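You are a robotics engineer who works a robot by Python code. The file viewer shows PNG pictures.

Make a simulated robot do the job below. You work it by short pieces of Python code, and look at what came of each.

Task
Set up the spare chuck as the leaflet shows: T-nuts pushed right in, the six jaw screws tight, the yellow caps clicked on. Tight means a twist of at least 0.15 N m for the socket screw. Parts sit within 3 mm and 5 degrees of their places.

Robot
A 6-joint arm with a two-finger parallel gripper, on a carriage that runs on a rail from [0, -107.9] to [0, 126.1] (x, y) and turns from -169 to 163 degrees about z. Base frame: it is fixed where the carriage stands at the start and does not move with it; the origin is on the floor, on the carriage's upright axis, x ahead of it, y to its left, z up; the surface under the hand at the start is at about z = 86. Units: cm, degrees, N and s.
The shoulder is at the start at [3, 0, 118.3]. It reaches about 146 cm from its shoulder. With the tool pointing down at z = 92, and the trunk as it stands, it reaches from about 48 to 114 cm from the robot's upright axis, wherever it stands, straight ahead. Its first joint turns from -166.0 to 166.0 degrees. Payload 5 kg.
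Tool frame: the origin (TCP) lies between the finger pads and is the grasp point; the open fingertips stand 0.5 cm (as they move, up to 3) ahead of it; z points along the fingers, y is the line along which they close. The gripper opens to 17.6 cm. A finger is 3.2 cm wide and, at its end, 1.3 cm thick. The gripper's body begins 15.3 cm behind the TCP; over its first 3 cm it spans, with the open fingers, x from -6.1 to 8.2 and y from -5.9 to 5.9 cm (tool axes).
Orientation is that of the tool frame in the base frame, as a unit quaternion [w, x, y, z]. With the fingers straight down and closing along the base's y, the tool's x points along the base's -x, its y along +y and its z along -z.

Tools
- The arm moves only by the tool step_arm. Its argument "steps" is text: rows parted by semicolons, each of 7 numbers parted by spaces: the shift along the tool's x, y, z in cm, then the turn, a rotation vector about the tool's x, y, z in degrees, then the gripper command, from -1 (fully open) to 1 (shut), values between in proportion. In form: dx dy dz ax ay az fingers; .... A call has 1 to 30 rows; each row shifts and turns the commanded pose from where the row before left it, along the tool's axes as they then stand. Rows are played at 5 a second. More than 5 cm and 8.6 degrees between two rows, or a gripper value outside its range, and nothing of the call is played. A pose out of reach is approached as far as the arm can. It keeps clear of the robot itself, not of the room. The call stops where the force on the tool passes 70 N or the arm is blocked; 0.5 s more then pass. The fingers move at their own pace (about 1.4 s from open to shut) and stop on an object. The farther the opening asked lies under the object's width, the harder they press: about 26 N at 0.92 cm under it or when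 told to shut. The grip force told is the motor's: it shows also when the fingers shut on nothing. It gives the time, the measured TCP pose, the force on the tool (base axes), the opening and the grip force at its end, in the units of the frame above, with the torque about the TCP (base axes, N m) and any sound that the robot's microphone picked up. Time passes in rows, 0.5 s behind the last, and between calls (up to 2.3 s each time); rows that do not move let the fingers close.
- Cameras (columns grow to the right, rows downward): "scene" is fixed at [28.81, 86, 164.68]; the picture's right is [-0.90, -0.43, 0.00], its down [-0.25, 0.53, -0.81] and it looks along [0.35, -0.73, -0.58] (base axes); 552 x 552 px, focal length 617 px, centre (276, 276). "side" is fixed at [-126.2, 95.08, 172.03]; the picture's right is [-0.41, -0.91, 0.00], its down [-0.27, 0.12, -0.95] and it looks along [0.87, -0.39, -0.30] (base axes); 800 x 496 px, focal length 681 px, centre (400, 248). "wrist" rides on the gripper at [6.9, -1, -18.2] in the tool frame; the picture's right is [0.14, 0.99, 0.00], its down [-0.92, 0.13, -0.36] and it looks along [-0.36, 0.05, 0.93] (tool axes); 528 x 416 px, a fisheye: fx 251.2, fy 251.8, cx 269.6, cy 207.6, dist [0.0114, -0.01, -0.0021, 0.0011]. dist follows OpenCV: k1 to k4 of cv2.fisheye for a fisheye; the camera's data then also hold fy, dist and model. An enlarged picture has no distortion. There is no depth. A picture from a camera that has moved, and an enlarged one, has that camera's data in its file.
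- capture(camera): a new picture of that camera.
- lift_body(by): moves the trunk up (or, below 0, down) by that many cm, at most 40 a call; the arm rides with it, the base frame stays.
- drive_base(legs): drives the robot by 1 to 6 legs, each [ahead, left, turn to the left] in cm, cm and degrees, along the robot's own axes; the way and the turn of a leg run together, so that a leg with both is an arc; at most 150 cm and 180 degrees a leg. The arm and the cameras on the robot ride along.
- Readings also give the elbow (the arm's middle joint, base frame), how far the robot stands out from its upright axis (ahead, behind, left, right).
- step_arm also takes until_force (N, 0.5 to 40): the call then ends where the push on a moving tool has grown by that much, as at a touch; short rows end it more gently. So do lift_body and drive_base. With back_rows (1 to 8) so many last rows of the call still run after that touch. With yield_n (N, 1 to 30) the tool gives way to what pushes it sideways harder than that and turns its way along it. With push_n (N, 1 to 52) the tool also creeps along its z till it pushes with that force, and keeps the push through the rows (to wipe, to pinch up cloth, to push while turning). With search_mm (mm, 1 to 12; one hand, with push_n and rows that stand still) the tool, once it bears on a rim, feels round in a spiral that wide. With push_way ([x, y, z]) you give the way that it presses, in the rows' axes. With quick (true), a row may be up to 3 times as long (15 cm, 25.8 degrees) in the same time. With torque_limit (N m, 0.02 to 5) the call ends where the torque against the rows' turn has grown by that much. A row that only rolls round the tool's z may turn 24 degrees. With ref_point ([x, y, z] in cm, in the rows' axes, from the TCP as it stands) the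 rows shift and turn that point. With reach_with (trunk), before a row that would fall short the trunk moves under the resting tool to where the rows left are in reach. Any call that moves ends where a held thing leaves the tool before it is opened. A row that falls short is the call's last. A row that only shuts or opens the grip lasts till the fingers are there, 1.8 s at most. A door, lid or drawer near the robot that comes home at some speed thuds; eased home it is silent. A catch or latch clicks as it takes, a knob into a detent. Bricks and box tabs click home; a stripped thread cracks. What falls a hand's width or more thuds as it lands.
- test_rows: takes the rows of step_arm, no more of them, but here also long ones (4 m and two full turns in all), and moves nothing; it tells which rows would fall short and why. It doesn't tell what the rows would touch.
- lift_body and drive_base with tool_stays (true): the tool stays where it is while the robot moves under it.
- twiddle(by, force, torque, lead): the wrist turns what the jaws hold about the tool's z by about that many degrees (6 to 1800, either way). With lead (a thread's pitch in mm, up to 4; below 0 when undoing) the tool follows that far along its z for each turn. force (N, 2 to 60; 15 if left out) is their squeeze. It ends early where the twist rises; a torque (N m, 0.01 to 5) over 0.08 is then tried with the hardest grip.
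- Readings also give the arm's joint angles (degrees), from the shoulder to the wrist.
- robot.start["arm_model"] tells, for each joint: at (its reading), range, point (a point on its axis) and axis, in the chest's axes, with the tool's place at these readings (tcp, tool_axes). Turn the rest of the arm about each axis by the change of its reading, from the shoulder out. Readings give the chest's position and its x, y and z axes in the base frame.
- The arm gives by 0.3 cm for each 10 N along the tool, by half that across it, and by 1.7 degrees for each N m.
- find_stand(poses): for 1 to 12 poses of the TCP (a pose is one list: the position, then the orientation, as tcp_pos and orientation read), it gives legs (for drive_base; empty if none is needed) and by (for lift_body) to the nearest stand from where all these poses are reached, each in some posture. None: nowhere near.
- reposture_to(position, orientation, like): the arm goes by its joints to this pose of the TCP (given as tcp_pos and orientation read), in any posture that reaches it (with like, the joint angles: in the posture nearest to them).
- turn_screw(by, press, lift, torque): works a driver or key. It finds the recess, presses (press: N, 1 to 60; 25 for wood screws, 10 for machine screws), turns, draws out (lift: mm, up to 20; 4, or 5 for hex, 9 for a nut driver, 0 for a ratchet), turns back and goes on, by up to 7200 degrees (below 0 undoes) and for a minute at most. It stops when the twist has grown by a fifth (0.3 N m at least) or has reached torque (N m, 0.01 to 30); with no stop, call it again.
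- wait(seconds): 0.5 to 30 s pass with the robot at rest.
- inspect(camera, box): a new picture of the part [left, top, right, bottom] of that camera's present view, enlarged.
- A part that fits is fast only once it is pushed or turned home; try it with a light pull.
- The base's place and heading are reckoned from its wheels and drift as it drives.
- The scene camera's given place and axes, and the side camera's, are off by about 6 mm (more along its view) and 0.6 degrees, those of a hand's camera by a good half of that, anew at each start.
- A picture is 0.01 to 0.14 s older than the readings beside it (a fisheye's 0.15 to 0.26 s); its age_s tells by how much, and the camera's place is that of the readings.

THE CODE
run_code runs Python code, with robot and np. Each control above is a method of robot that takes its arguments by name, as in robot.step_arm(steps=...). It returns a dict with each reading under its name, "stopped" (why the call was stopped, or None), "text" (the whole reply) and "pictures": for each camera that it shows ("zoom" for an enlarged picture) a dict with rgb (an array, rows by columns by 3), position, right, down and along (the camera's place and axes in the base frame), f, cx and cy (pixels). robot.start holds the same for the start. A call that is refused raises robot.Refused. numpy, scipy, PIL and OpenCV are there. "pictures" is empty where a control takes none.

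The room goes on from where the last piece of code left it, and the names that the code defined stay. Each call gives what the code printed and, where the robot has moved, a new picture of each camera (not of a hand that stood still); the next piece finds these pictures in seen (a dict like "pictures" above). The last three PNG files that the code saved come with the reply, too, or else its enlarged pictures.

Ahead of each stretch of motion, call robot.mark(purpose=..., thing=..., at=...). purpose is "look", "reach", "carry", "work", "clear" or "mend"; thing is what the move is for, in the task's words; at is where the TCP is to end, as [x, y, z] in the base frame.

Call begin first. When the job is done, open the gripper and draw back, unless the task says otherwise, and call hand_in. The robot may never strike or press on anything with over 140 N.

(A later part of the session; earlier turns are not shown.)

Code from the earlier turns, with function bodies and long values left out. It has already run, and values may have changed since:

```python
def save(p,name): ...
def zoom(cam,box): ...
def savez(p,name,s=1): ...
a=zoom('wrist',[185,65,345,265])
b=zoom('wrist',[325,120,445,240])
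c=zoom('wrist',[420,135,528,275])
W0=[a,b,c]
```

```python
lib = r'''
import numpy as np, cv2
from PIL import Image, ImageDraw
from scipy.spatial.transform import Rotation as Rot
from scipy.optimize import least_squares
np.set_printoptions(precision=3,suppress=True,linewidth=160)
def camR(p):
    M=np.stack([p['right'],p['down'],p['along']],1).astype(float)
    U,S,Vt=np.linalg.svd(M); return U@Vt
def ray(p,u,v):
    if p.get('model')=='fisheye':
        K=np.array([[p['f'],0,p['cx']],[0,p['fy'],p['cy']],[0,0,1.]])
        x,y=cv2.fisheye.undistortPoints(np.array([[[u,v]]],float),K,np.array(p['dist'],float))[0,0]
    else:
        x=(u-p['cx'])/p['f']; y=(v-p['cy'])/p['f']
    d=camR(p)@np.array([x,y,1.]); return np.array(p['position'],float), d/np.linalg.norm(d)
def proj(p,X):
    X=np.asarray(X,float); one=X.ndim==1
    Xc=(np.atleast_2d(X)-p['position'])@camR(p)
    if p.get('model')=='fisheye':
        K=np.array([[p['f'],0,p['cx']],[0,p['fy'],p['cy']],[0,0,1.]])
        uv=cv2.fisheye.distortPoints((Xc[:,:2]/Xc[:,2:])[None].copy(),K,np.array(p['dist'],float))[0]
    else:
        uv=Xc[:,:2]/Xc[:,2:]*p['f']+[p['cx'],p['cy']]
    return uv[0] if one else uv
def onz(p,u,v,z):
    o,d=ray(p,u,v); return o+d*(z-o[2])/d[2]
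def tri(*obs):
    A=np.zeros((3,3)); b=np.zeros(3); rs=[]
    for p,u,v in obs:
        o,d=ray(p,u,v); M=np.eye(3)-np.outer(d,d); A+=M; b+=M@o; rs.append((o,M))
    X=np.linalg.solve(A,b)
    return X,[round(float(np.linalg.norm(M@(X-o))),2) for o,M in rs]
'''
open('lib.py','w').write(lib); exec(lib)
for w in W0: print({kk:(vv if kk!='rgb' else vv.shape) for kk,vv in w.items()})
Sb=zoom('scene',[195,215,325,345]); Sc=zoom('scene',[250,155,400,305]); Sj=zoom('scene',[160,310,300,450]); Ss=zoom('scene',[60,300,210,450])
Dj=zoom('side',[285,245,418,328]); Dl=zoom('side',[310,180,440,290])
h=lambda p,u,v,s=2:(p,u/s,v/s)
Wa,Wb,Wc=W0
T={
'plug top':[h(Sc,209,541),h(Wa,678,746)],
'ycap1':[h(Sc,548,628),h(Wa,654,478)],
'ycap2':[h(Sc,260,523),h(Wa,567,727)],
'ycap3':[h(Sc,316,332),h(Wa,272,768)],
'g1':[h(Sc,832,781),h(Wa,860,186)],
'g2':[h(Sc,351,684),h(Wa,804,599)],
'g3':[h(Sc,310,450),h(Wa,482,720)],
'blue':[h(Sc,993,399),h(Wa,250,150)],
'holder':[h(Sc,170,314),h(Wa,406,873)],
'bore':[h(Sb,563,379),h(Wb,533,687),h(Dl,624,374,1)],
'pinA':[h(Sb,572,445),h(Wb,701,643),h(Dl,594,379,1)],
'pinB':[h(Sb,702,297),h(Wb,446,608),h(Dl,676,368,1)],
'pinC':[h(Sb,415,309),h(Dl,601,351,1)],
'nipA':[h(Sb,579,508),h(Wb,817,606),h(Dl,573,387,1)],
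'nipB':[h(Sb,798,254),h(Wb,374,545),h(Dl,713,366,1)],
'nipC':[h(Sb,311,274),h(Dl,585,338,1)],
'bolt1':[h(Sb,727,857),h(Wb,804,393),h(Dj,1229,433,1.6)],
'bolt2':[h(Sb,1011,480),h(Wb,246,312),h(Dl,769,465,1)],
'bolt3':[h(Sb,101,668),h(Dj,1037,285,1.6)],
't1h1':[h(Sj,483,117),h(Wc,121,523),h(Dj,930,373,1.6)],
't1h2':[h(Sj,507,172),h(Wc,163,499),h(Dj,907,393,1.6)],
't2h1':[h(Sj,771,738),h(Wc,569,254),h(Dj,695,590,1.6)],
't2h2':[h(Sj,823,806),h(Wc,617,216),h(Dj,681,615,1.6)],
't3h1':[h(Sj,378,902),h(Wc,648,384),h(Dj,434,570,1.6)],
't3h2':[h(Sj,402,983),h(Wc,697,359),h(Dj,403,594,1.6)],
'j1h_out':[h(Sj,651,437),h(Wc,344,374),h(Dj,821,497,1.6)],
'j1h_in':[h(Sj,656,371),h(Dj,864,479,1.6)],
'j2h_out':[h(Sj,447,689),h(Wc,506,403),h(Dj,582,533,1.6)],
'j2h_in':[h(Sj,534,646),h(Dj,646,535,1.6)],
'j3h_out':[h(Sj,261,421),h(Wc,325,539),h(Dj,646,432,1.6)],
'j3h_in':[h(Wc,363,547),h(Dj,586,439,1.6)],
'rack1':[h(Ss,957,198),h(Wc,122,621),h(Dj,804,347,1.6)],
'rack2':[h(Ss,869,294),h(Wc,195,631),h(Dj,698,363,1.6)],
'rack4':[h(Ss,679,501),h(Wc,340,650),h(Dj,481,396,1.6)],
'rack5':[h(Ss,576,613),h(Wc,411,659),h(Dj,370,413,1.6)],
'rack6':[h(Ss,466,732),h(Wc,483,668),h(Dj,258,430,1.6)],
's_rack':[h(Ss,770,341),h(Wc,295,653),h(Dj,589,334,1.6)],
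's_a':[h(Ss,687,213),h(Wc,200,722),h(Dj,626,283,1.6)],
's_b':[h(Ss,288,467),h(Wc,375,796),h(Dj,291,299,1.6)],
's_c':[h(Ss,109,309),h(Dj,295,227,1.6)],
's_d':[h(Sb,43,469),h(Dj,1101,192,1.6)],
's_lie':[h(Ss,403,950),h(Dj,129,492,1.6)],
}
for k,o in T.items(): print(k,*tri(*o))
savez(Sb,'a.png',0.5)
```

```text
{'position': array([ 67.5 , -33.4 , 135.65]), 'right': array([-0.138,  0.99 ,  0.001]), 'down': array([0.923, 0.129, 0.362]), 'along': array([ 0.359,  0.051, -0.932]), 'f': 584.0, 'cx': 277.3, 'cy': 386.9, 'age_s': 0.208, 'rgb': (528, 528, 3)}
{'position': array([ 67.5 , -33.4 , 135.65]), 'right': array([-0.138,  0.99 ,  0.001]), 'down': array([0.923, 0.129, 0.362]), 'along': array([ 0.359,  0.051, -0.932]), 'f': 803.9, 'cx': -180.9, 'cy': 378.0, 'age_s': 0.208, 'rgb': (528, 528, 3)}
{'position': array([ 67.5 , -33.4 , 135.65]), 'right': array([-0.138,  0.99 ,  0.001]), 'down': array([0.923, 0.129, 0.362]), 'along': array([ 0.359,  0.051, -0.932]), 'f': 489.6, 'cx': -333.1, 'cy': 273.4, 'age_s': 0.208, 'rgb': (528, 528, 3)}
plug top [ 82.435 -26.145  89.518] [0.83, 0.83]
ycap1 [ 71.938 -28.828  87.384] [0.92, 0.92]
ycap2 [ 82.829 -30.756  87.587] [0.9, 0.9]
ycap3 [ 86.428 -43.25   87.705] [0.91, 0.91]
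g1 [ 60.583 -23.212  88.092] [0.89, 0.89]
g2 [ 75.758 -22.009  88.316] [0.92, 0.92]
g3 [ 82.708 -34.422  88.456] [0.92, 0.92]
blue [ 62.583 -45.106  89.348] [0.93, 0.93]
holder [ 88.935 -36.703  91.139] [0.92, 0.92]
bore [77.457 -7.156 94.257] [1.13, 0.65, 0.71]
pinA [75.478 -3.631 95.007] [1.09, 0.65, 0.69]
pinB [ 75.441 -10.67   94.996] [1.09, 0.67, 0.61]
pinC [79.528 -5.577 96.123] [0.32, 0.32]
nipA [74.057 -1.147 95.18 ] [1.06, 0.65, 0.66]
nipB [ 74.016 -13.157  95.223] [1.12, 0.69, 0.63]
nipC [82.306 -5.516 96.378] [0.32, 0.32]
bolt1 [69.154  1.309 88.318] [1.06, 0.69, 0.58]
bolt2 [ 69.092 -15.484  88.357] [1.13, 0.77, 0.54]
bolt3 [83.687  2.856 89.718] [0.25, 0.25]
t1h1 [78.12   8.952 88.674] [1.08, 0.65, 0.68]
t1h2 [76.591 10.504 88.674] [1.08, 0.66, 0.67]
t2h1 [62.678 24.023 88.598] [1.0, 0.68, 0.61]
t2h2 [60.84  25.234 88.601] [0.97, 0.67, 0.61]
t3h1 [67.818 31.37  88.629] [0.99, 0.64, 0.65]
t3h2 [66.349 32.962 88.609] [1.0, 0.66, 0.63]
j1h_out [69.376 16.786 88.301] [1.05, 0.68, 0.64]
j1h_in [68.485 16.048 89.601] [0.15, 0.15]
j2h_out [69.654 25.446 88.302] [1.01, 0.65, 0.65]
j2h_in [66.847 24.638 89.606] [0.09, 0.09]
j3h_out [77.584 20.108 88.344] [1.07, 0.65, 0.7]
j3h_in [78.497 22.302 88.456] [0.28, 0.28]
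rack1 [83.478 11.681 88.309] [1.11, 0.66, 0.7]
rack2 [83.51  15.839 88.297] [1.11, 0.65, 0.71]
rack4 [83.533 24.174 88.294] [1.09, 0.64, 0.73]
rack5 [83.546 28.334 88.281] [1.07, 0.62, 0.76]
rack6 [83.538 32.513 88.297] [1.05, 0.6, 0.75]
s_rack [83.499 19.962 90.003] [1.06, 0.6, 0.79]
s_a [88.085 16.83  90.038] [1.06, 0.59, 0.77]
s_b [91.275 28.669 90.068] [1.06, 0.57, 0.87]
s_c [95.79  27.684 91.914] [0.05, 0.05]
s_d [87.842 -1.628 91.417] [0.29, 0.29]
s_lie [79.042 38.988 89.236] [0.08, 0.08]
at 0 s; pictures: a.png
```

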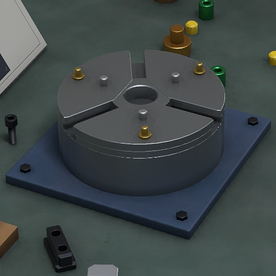

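```python
lib2 = r'''
CAL={'scene':np.zeros(6),'side':np.zeros(6),'wrist':np.zeros(6)}
def camname(p):
    if 'cam' in p: return p['cam']
    if abs(p['position'][1]-86)<1e-3 and abs(p['position'][0]-28.81)<1e-3: return 'scene'
    if abs(p['position'][0]+126.2)<1e-3: return 'side'
    return 'wrist'
def cal(p,C=None):
    if p.get('caled'): return p
    C=CAL if C is None else C
    c=C[camname(p)]; R=camR(p); q=dict(p)
    q['position']=np.array(p['position'],float)+R@c[:3]
    R2=R@Rot.from_rotvec(np.radians(c[3:])).as_matrix()
    q['right'],q['down'],q['along']=R2[:,0],R2[:,1],R2[:,2]; q['caled']=True; q['cam']=camname(p)
    return q
def ctri(*obs): return tri(*[(cal(p),u,v) for p,u,v in obs])
def conz(p,u,v,z): return onz(cal(p),u,v,z)
def cproj(p,X): return proj(cal(p),X)
'''
open('lib2.py','w').write(lib2); exec(lib2)
def BA(T,same_z=(),verbose=True):
    names=list(T); X0=np.array([ctri(*T[k])[0] for k in names])
    def unpack(x):
        return {'scene':x[:6],'side':x[6:12],'wrist':x[12:18]}, x[18:].reshape(-1,3)
    def res(x):
        C,X=unpack(x); r=[]
        cache={}
        for k,Xk in zip(names,X):
            for p,u,v in T[k]:
                if id(p) not in cache: cache[id(p)]=cal(p,C)
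                r+=list((proj(cache[id(p)],Xk)-[u,v])/0.6)
        for g in same_z:
            zs=np.array([X[names.index(k),2] for k in g]); r+=list((zs-zs.mean())/0.01)
        r+=list(C['scene']/[.6,.6,1.0,.6,.6,.6])+list(C['side']/[.6,.6,1.0,.6,.6,.6])+list(C['wrist']/[.3,.3,.5,.35,.35,.35])
        return np.array(r)
    x0=np.concatenate([CAL['scene'],CAL['side'],CAL['wrist'],X0.ravel()])
    s=least_squares(res,x0,loss='soft_l1')
    C,X=unpack(s.x)
    print('rms',np.sqrt(np.mean(s.fun**2)),C)
    return C,dict(zip(names,X))
SZ=[['ycap1','ycap2','ycap3'],['g1','g2','g3'],['pinA','pinB','pinC'],['nipA','nipB','nipC'],['bolt1','bolt2','bolt3'],['t1h1','t1h2','t2h1','t2h2','t3h1','t3h2'],['j1h_out','j1h_in','j2h_out','j2h_in','j3h_out','j3h_in'],['rack1','rack2','rack4','rack5','rack6'],['s_a','s_b','s_c','s_d']]
C,P=BA(T,SZ); CAL.update(C)
for k in T: print(k,P[k],ctri(*T[k])[1])
```

```text
rms 0.4088504186734731 {'scene': array([-0.309,  0.217, -0.658,  0.206, -0.454, -0.048]), 'side': array([ 0.006,  0.348,  0.73 , -0.157,  0.017, -0.176]), 'wrist': array([-0.073, -0.027, -0.433,  0.244, -0.196, -0.157])}
plug top [ 83.186 -26.136  89.339] [0.05, 0.05]
ycap1 [ 72.51  -28.864  87.397] [0.01, 0.01]
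ycap2 [ 83.59  -30.822  87.396] [0.0, 0.0]
ycap3 [ 87.372 -43.573  87.397] [0.02, 0.02]
g1 [ 61.053 -23.246  88.254] [0.0, 0.0]
g2 [ 76.337 -21.963  88.252] [0.03, 0.03]
g3 [ 83.495 -34.55   88.253] [0.0, 0.0]
blue [ 63.139 -45.096  89.778] [0.01, 0.01]
holder [ 89.903 -36.916  90.794] [0.04, 0.04]
bore [77.95  -7.073 93.614] [0.08, 0.03, 0.09]
pinA [75.909 -3.538 94.444] [0.01, 0.02, 0.03]
pinB [ 75.92  -10.634  94.441] [0.02, 0.01, 0.02]
pinC [82.036 -7.102 94.442] [0.02, 0.02]
nipA [74.45  -1.037 94.654] [0.02, 0.01, 0.02]
nipB [ 74.492 -13.15   94.652] [0.01, 0.01, 0.02]
nipC [84.945 -7.097 94.653] [0.03, 0.03]
bolt1 [69.49   1.376 87.771] [0.02, 0.01, 0.02]
bolt2 [ 69.524 -15.546  87.77 ] [0.01, 0.02, 0.02]
bolt3 [86.417  1.373 87.769] [0.0, 0.0]
t1h1 [78.515  9.1   88.093] [0.02, 0.0, 0.02]
t1h2 [76.959 10.65  88.094] [0.01, 0.01, 0.01]
t2h1 [62.857 24.146 88.094] [0.02, 0.01, 0.02]
t2h2 [61.013 25.353 88.095] [0.01, 0.02, 0.02]
t3h1 [68.02  31.551 88.094] [0.01, 0.01, 0.0]
t3h2 [66.515 33.139 88.092] [0.01, 0.02, 0.01]
j1h_out [69.636 16.928 87.771] [0.01, 0.01, 0.0]
j1h_in [70.568 14.948 87.772] [0.01, 0.01]
j2h_out [69.89  25.619 87.771] [0.01, 0.01, 0.0]
j2h_in [68.832 23.705 87.771] [0.01, 0.01]
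j3h_out [77.907 20.302 87.772] [0.02, 0.02, 0.01]
j3h_in [78.084 22.489 87.774] [0.0, 0.0]
rack1 [83.912 11.856 87.693] [0.02, 0.04, 0.02]
rack2 [83.91  16.04  87.693] [0.03, 0.05, 0.03]
rack4 [83.893 24.409 87.693] [0.03, 0.04, 0.02]
rack5 [83.889 28.585 87.692] [0.01, 0.01, 0.0]
rack6 [83.883 32.775 87.694] [0.02, 0.01, 0.02]
s_rack [83.906 20.185 89.427] [0.01, 0.05, 0.04]
s_a [88.556 17.058 89.449] [0.02, 0.01, 0.01]
s_b [91.74  28.946 89.452] [0.02, 0.05, 0.04]
s_c [99.43  26.363 89.451] [0.02, 0.02]
s_d [90.778 -3.259 89.451] [0.0, 0.0]
s_lie [81.631 38.153 87.028] [0.01, 0.01]
at 0 s; pictures: none, as the robot has not moved
```

```python
def zat(cam,X,half=None,pic=None):
    p=pic if pic is not None else (seen[cam] if ('seen' in globals() and cam in seen) else robot.start['pictures'][cam])
    u,v=cproj(p,X); H,W=p['rgb'].shape[:2]
    if half is None: half=W/12
    hy=half*H/W if cam=='side' else half
    return zoom(cam,[int(round(u-half)),int(round(v-hy)),int(round(u+half)),int(round(v+hy))])
def crop(p,X,half,s,name=None,marks=(),lines=()):
    # crop around world point X; returns a pic dict with adapted intrinsics
    q=dict(cal(p)); u,v=proj(q,X); u0=int(round(u-half)); v0=int(round(v-half))
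    im=Image.fromarray(np.asarray(p['rgb']).astype(np.uint8)).crop((u0,v0,u0+2*half,v0+2*half)).resize((int(2*half*s),)*2,Image.BICUBIC)
    q['f']=q['f']*s; q['cx']=(q['cx']-u0)*s; q['cy']=(q['cy']-v0)*s; q['rgb']=np.array(im)
    if 'fy' in q: q['fy']*=s
    if name: show(q,name,marks,lines)
    return q
def show(q,name,marks=(),lines=(),gamma=1.0,s=1):
    q=cal(q)
    a=np.asarray(q['rgb']).astype(float)/255
    im=Image.fromarray((a**gamma*255).astype(np.uint8))
    if s!=1: im=im.resize((int(im.width*s),int(im.height*s)),Image.BICUBIC)
    d=ImageDraw.Draw(im)
    for m in marks:
        u,v=proj(q,m)*s; d.line([u-5,v,u+5,v],fill=(255,0,0)); d.line([u,v-5,u,v+5],fill=(255,0,0))
    for L in lines:
        uv=proj(q,np.array(L,float))*s; d.line([tuple(x) for x in uv],fill=(255,0,255))
    im.save(name)
z1=zat('scene',[67.3,32.3,87.2]); A=crop(z1,[67.3,32.3,87.2],125,8); show(A,'a.png',gamma=0.55)
A=crop(z1,[67.3,32.3,87.2],125,4); show(A,'a.png',gamma=0.55)
z2=zat('side',[67.3,32.3,87.2]); B=crop(z2,[67.3,32.3,87.2],62,8); show(B,'b.png',gamma=0.55)
z3=zat('side',[74,-7,93]); Cc=crop(z3,[72.5,-7,93],100,5); show(Cc,'c.png',gamma=0.7)
```

```text
at 0 s; pictures: a.png, b.png, c.png
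```

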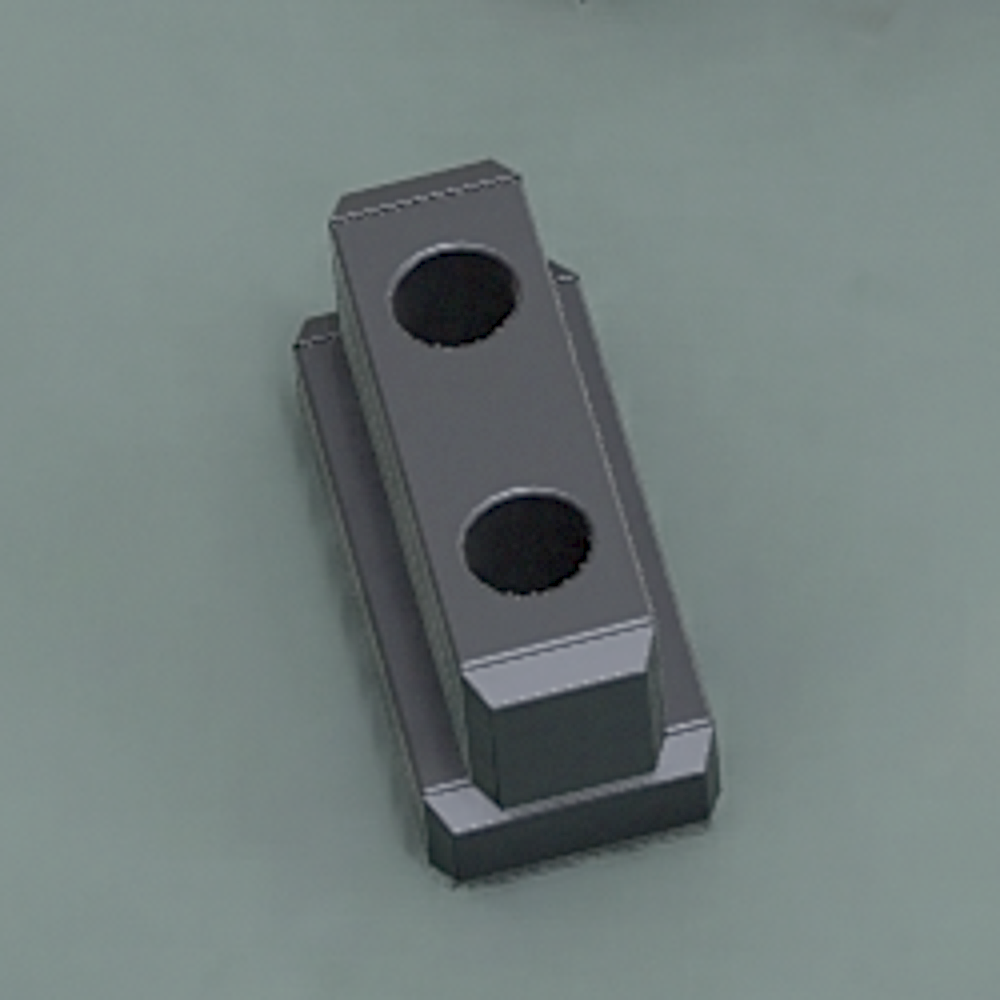

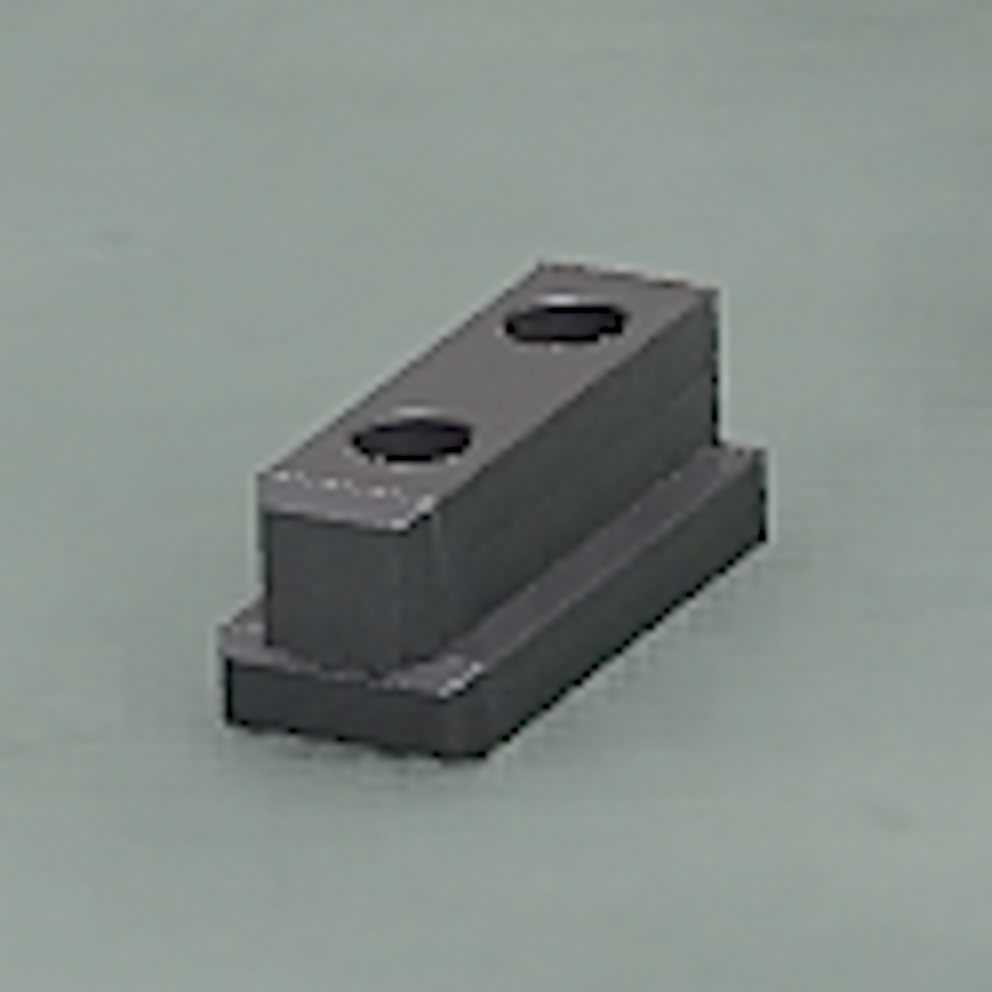

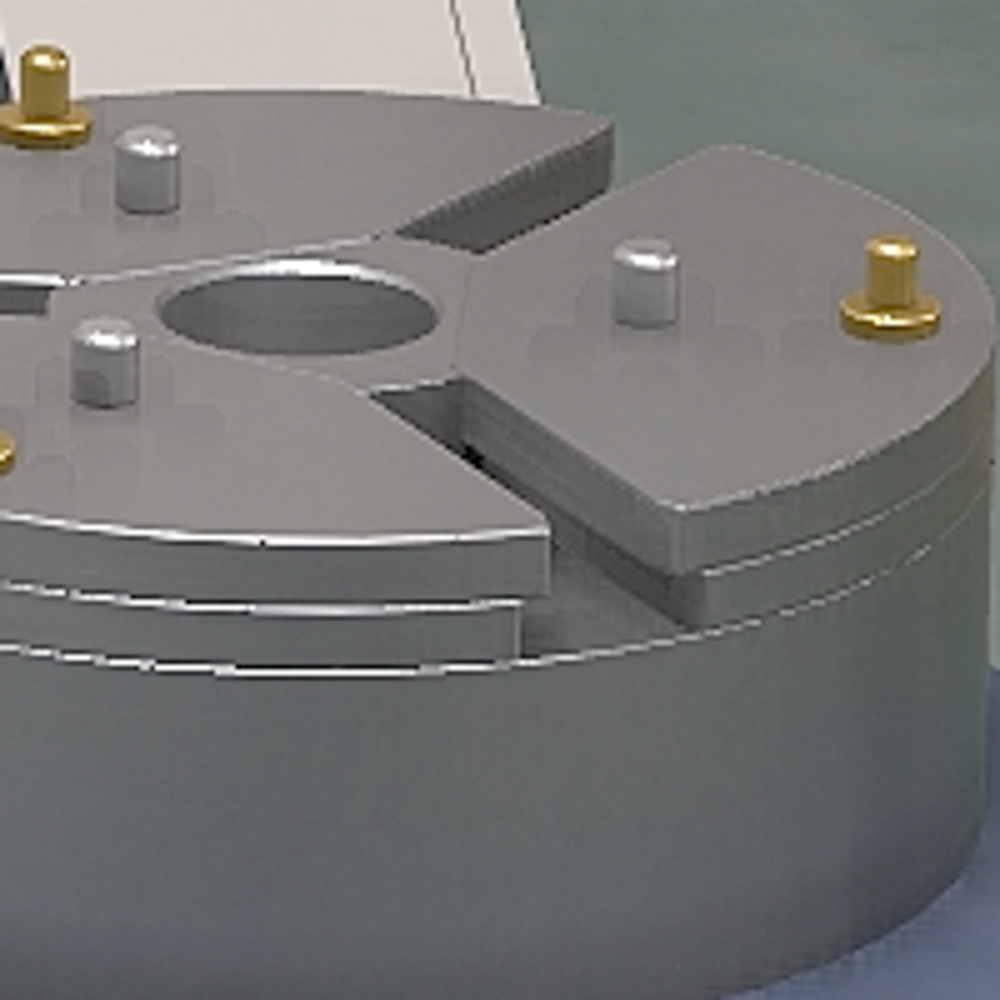

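```python
def frame(c,ang):
    a=np.radians(ang); return np.array(c,float),np.array([[np.cos(a),-np.sin(a),0],[np.sin(a),np.cos(a),0],[0,0,1]])
def loc(F,X): return (np.asarray(X)-F[0])@F[1]
def wor(F,x): return F[0]+np.asarray(x,float)@F[1].T
d=P['t3h2']-P['t3h1']; F=frame((P['t3h1']+P['t3h2'])/2,np.degrees(np.arctan2(d[1],d[0]))); print(np.degrees(np.arctan2(d[1],d[0])))
zt=88.093
for n,uv in dict(h1=(455,295),h2=(528,541),c1=(331,220),c2=(522,176),c3=(462,669),c4=(653,620),h1l=(389,300),h1r=(521,290)).items(): print(n,loc(F,onz(A,*uv,zt)))
for n,(ua,ub) in dict(top_end_r=((646,672),(405,528)),top_end_l=((496,710),(262,512)),fl_top_r=((715,722),(485,665)),fl_end_r=((704,770),(447,700)),fl_bot_end_r=((708,815),(450,758)),fl_bot_l=((456,880),(228,722)),fl_bot_side_r=((719,790),(490,752)),far_fl=((578,277),(765,455))).items():
    X,e=tri((A,*ua),(B,*ub)); print(n,loc(F,X),X[2],e)
# chuck
CH=(P['pinA']+P['pinB']+P['pinC']+P['nipA']+P['nipB']+P['nipC'])/6; print(CH)
for k in ['pinA','pinB','pinC','nipA','nipB','nipC']:
    d=P[k]-CH; print(k,np.hypot(d[0],d[1]),np.degrees(np.arctan2(d[1],d[0])))
z4=zat('scene',[78,-7,93]); E=crop(z4,[78,-7,93],276,2); show(E,'a.png',gamma=0.7)
```

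```text
133.45697292454133
h1 [-1.082 -0.001 -0.   ]
h2 [ 1.106  0.005 -0.   ]
c1 [-1.973 -0.654 -0.   ]
c2 [-1.957  0.653 -0.   ]
c3 [ 2.008 -0.638 -0.   ]
c4 [ 1.995  0.638 -0.   ]
h1l [-1.174 -0.431 -0.   ]
h1r [-0.989  0.429 -0.   ]
top_end_r [ 2.242  0.536 -0.153] 87.93990923469298 [0.03, 0.03]
top_end_l [ 2.271 -0.485 -0.168] 87.92509342555785 [0.01, 0.01]
fl_top_r [ 1.993  0.988 -1.139] 86.9540630001385 [0.0, 0.0]
fl_end_r [ 2.234  0.841 -1.308] 86.7846461603411 [0.01, 0.01]
fl_bot_end_r [ 2.248  0.845 -1.727] 86.36645871870363 [0.0, 0.0]
fl_bot_l [ 2.218 -0.841 -1.764] 86.32935852546508 [0.01, 0.01]
fl_bot_side_r [ 2.     0.986 -1.777] 86.3160643408287 [0.03, 0.03]
far_fl [-2.02   0.979 -1.184] 86.90907940799835 [0.01, 0.01]
[77.959 -7.093 94.548]
pinA 4.103437512627147 119.96907746017182
pinB 4.085722866492639 -119.93167967034569
pinC 4.07751945759684 -0.12195269274470975
nipA 6.998846490991218 120.08436358157398
nipB 6.979193817427955 -119.78293164626919
nipC 6.985949623355547 -0.0329637492845449
at 0 s; pictures: a.png
```

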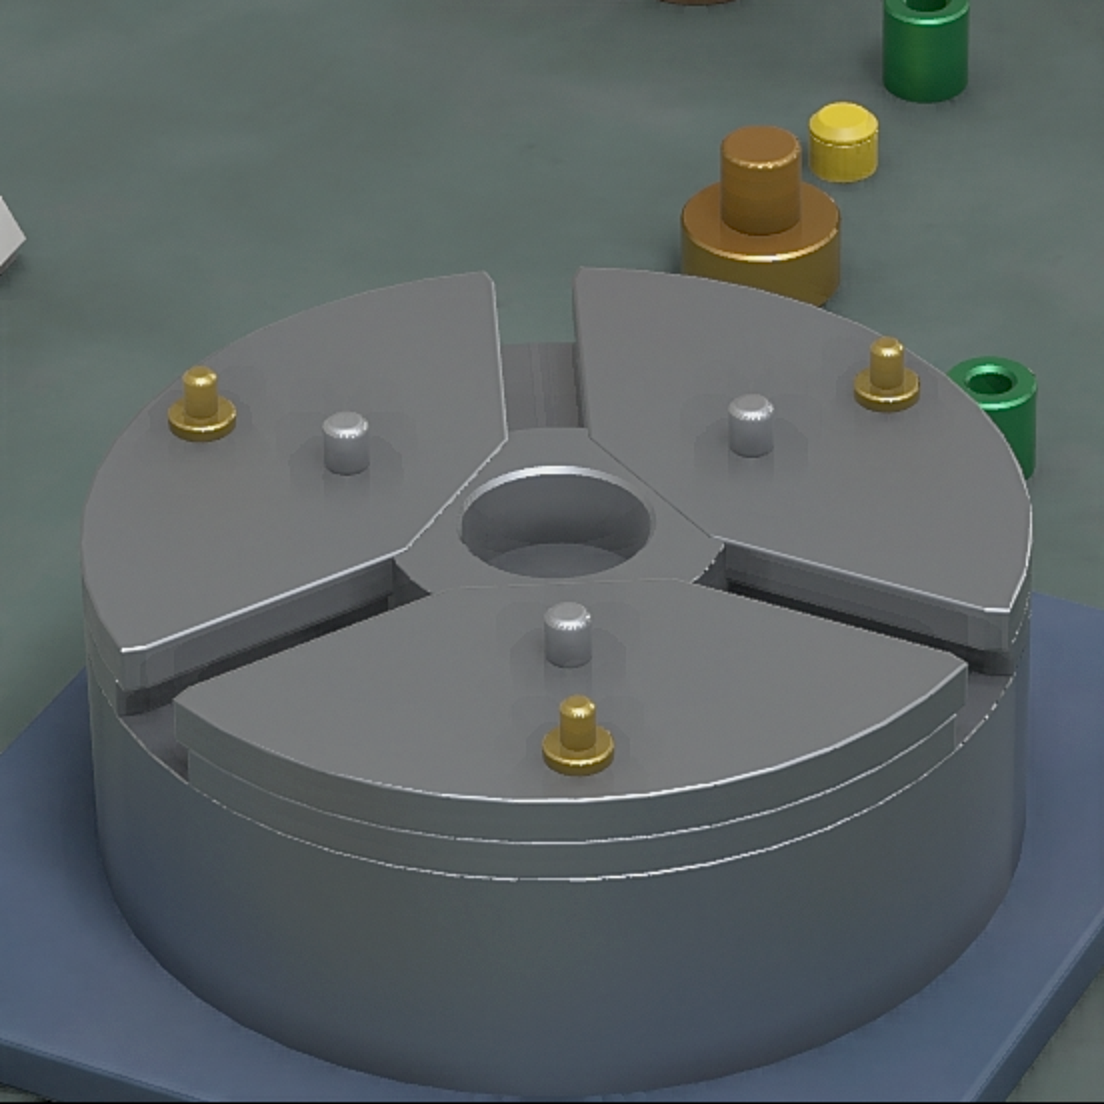

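```python
Fc=frame([CH[0],CH[1],0],180)
for n,(ua,ub) in dict(in_r=((722,541),(462,379)),in_l=((691,580),(371,393)),out_r=((1008,610),(688,510)),out_l=((966,662),(550,534)),step_l=((955,720),(520,602)),floor_l=((955,750),(520,660)),floor_r=((1014,673),(706,630))).items():
    X,e=tri((E,*ua),(Cc,*ub)); print(n,loc(Fc,X),e)
zc=93.64
for n,uv in dict(a=(506,437),b=(588,432),c=(488,272),d=(579,268),e=(493,285),f=(574,280)).items(): print(n,loc(frame([CH[0],CH[1],0],-60),onz(E,*uv,zc)))
for n,uv in dict(bl=(458,523),br=(656,521),rim=(556,799),borel=(463,525),borer=(651,525)).items(): print(n,np.linalg.norm((onz(E,*uv,zc)-CH)[:2]))
jm=(P['j2h_out']+P['j2h_in'])/2
z1=zat('scene',jm); A=crop(z1,jm+[-.3,-.5,0],150,3.4); show(A,'a.png',gamma=0.8)
z2=zat('side',[69.5,20,87.5]); B=crop(z2,[69.5,20.5,87.7],140,4); show(B,'b.png',gamma=0.7)
z3=zat('scene',[89.9,-36.9,93.5]); K=crop(z3,[89.9,-36.9,93.5],220,2.5); show(K,'c.png',gamma=0.7)
```

```text
in_r [ 2.82   0.73  93.548] [0.0, 0.0]
in_l [ 2.829 -0.481 93.521] [0.03, 0.03]
out_r [ 8.107  0.952 93.575] [0.03, 0.03]
out_l [ 8.112 -0.804 93.569] [0.01, 0.01]
step_l [ 8.139 -1.234 92.748] [0.07, 0.07]
floor_l [ 8.121 -1.192 92.058] [0.04, 0.04]
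floor_r [ 8.126  1.216 92.092] [0.01, 0.01]
a [ 2.617  0.743 93.64 ]
b [ 2.664 -0.698 93.64 ]
c [ 8.076  0.811 93.64 ]
d [ 8.083 -0.84  93.64 ]
e [ 7.628  0.741 93.64 ]
f [ 7.682 -0.728 93.64 ]
bl 1.695342585134217
br 1.7213301391953235
rim 8.206412573383945
borel 1.6140081754929285
borer 1.647836869532057
at 0 s; pictures: a.png, b.png, c.png
```

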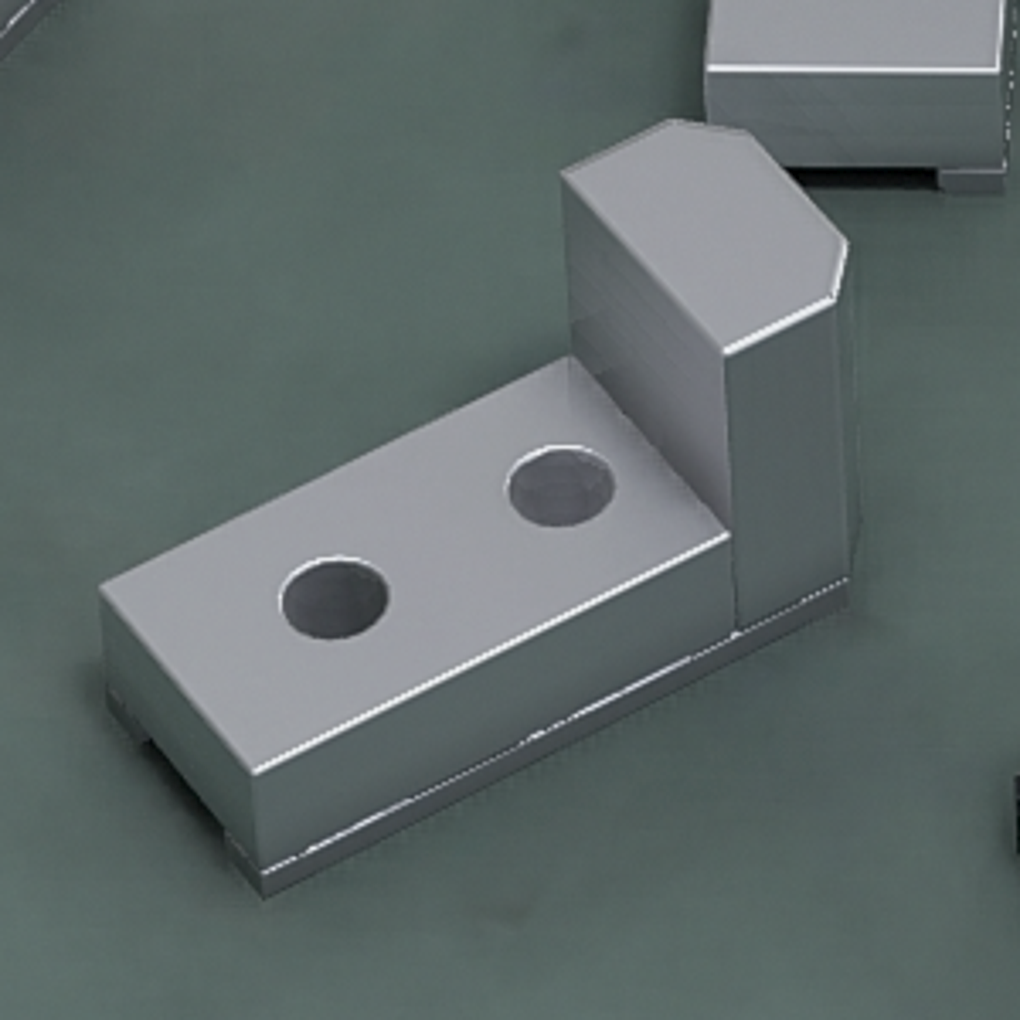

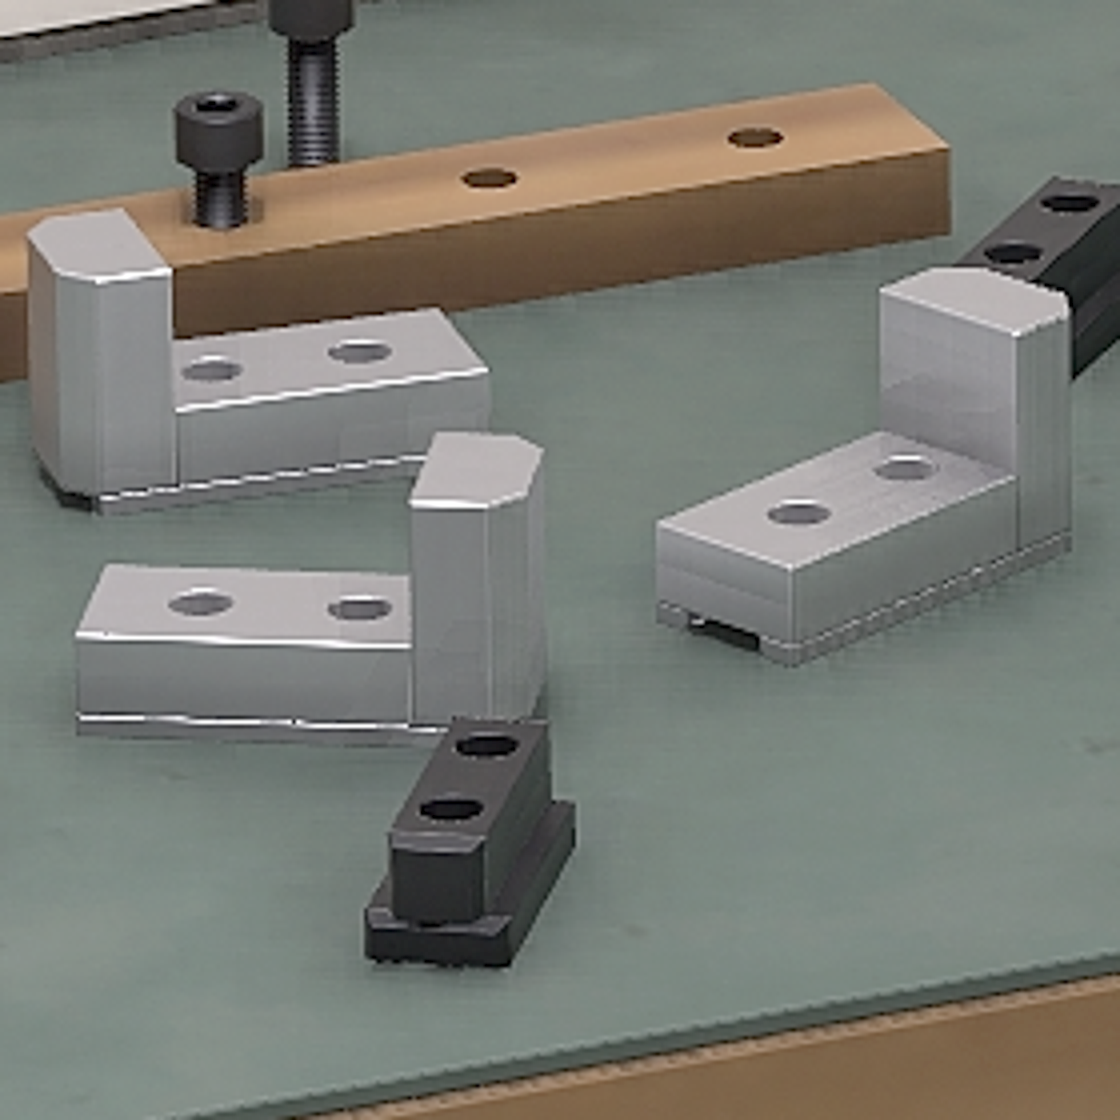

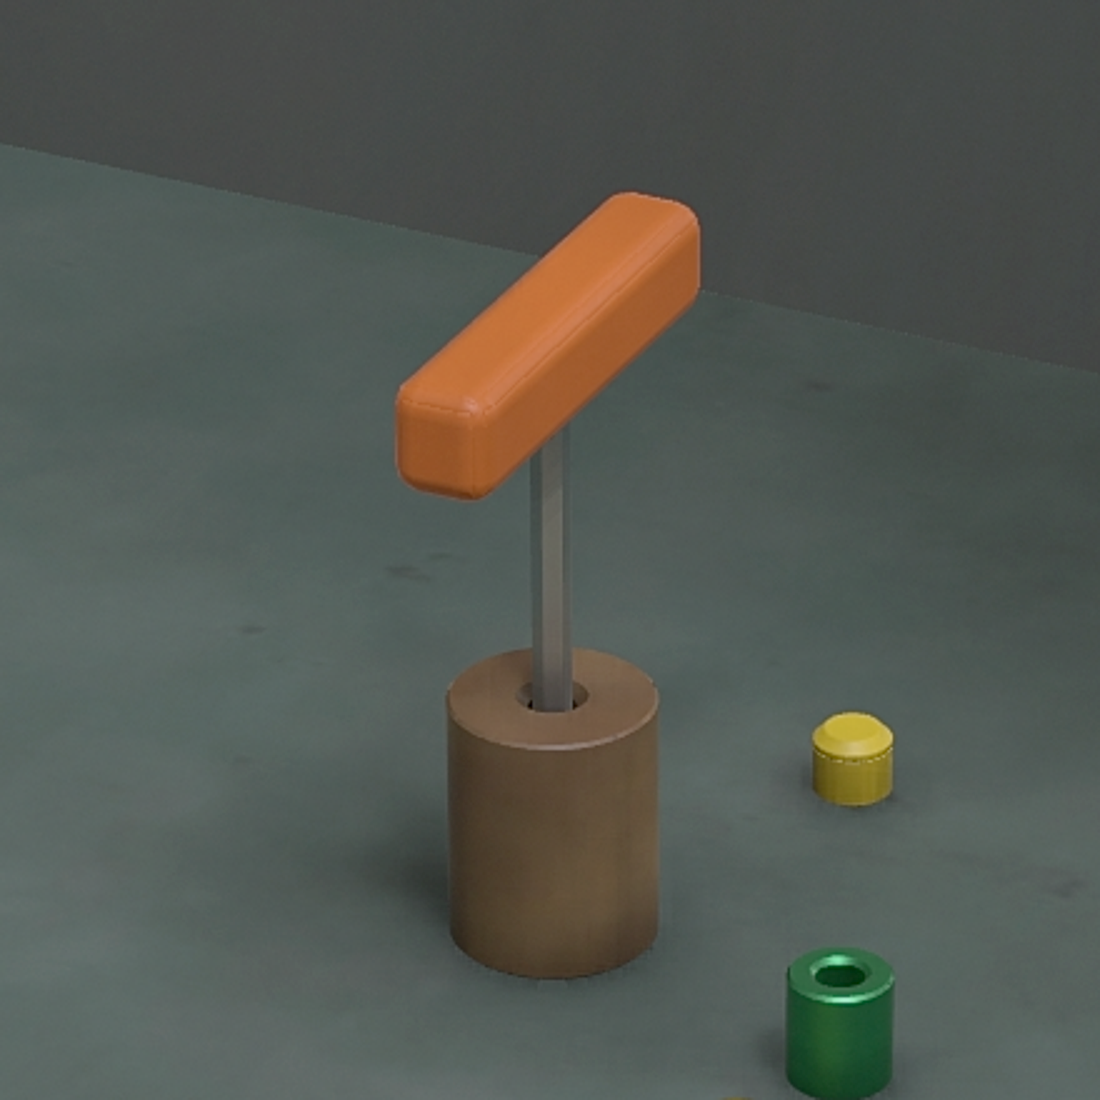

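```python
d=P['j2h_out']-P['j2h_in']; F=frame([jm[0],jm[1],86.31],np.degrees(np.arctan2(d[1],d[0]))); print('ang',np.degrees(np.arctan2(d[1],d[0])))
for n,uv in dict(hout=(334,597),hin=(561,486),r1=(100,587),r2=(254,773),n1=(569,356),n2=(729,536),houtl=(278,600),houtr=(390,594),hinl=(505,489),hinr=(616,483)).items(): print(n,loc(F,onz(A,*uv,87.771)))
for n,(ua,ub) in dict(nose_a=((725,354),(412,503)),nose_b=((561,172),(436,433)),nose_c=((835,299),(488,505)),nose_d=((848,243),(528,494)),rear=((254,773),(77,637)),rearb=((265,898),(78,734)),rearg=((264,875),(78,719))).items():
    X,e=tri((A,*ua),(B,*ub)); print(n,loc(F,X),e)
def vh(p,u,v,xy):
    # height on a vertical line through xy seen at pixel (u,v), and the sideways distance
    o,d=ray(cal(p),u,v); t=np.dot(np.array(xy[:2])-o[:2],d[:2])/np.dot(d[:2],d[:2]); X=o+t*d
    return X[2], np.linalg.norm(X[:2]-xy[:2])
print('plug'); 
for n,uv in dict(top=(761,146),sl=(721,150),sr=(801,150),bl=(681,220),br=(841,218),shoulder=(761,219)).items(): print(n,vh(E,*uv,P['plug top']))
print('ycap')
for n,uv in dict(top=(853,731),l=(812,740),r=(894,740),l2=(813,785),bot=(853,784)).items(): print(n,vh(K,*uv,P['ycap3']))
print('green')
for n,uv in dict(top=(840,972),l=(786,975),r=(895,975),hl=(810,972),hr=(870,972),hl2=(817,975),bot=(840,1074)).items(): print(n,vh(K,*uv,P['g3']))
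print('holder')
for n,uv in dict(top=(552,697),l=(446,697),r=(659,697),hl=(515,695),hr=(588,695),kl=(532,650),kr=(571,650),bot=(553,927)).items(): print(n,vh(K,*uv,P['holder']))
print('nip')
for n,uv in dict(top=(577,706),l=(559,715),r=(595,715),cl=(542,747),cr=(614,747),ctop=(578,744)).items(): print(n,vh(E,*uv,P['nipA']))
print('pin')
for n,uv in dict(top=(567,615),l=(544,625),r=(591,625),bot=(568,652)).items(): print(n,vh(E,*uv,P['pinA']))
print('blue')
for n,uv in dict(top=(993,399),l=(944,402),r=(1042,402),bot=(985,485)).items(): print(n,vh(Sc,uv[0]/2,uv[1]/2,P['blue']))
print('handle')
for n,(ua,ub) in dict(n_end=((447,397),(492,962)),f_end=((655,203),(274,938))).items(): print(n,tri((K,*ua),(cal(Wa),ub[0]/2,ub[1]/2)))
z1=zat('scene',P['s_lie']); A=crop(z1,P['s_lie']+[0.8,-1,0],110,4.5); show(A,'a.png',gamma=0.6)
z2=zat('side',P['s_lie']); B=crop(z2,P['s_lie']+[0.8,-1,0],60,8); show(B,'b.png',gamma=0.6)
z3=zat('scene',P['s_b']); S3=crop(z3,P['s_b']+[0,0,-1.5],80,6); show(S3,'c.png',gamma=0.6)
```

```text
ang 61.06983707287191
hout [1.1   0.011 1.461]
hin [-1.089  0.031  1.461]
r1 [ 2.623 -1.21   1.461]
r2 [2.624 1.303 1.461]
n1 [-1.93  -1.209  1.461]
n2 [-1.93   1.326  1.461]
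houtl [ 1.495 -0.229  1.461]
houtr [0.705 0.251 1.461]
hinl [-0.689 -0.211  1.461]
hinr [-1.481  0.268  1.461]
nose_a [-2.032  1.271  3.504] [0.01, 0.01]
nose_b [-2.006 -1.265  3.536] [0.0, 0.0]
nose_c [-3.082  1.302  3.532] [0.0, 0.0]
nose_d [-3.548  0.778  3.493] [0.01, 0.01]
rear [2.593 1.239 1.385] [0.0, 0.0]
rearb [ 2.614  1.286 -0.028] [0.01, 0.01]
rearg [2.601 1.263 0.195] [0.0, 0.0]
plug
top (np.float64(89.39591768643048), np.float64(0.020049444309535588))
sl (np.float64(89.30931381643454), np.float64(0.8084753590805424))
sr (np.float64(89.30498661976407), np.float64(0.7680465987972691))
bl (np.float64(87.70418046706772), np.float64(1.6095375865940342))
br (np.float64(87.7419371747492), np.float64(1.5633872782132558))
shoulder (np.float64(87.7106856099537), np.float64(0.022887985841681138))
ycap
top (np.float64(87.425288766728), np.float64(0.01465160885464848))
l (np.float64(87.24159122214574), np.float64(0.6978352299130471))
r (np.float64(87.25857741583165), np.float64(0.7312058952434485))
l2 (np.float64(86.35240157289455), np.float64(0.6719022212421106))
bot (np.float64(86.3788382824288), np.float64(0.027279781223203896))
green
top (np.float64(88.25549665252092), np.float64(0.015915352118298014))
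l (np.float64(88.19121232174804), np.float64(0.8749024479995337))
r (np.float64(88.2131998721104), np.float64(0.9241789468724865))
hl (np.float64(88.25055017122426), np.float64(0.4791986981270045))
hr (np.float64(88.26256410575526), np.float64(0.5109266760607382))
hl2 (np.float64(88.19461265922912), np.float64(0.3631057610246128))
bot (np.float64(86.3071742213143), np.float64(0.03783899940692717))
holder
top (np.float64(90.74032962768632), np.float64(0.007235268751565154))
l (np.float64(90.76709228519154), np.float64(1.7862975668662384))
r (np.float64(90.73834244086805), np.float64(1.7889659471183685))
hl (np.float64(90.78467502628737), np.float64(0.6279688588408101))
hr (np.float64(90.77466501599042), np.float64(0.5972716096759774))
kl (np.float64(91.62916240170935), np.float64(0.3358155546203801))
kr (np.float64(91.62389199461195), np.float64(0.3166953199227377))
bot (np.float64(86.31957499436523), np.float64(0.02029059439408685))
nip
top (np.float64(94.6316626167366), np.float64(0.023888020932426788))
l (np.float64(94.45849695535688), np.float64(0.3218764359901959))
r (np.float64(94.44405783533222), np.float64(0.2683172513782918))
cl (np.float64(93.82118960573048), np.float64(0.6126824643744331))
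cr (np.float64(93.79210506113526), np.float64(0.5713414807117206))
ctop (np.float64(93.86484991703911), np.float64(0.019797624477606832))
pin
top (np.float64(94.44752082199864), np.float64(0.021737088114594127))
l (np.float64(94.25466268086336), np.float64(0.40985715117729243))
r (np.float64(94.2352061191533), np.float64(0.37632594029404964))
bot (np.float64(93.69246486734717), np.float64(0.017718313201658308))
blue
top (np.float64(89.77644760416526), np.float64(0.005606987403966149))
l (np.float64(89.50212676549235), np.float64(1.6111274859548774))
r (np.float64(89.84379297951621), np.float64(1.6144967913839663))
bot (np.float64(86.45119607987776), np.float64(0.04976446422108423))
handle
n_end (array([ 89.62 , -32.834,  98.12 ]), [0.11, 0.11])
f_end (array([ 89.812, -40.931,  98.01 ]), [0.11, 0.11])
at 0 s; pictures: a.png, b.png, c.png
```

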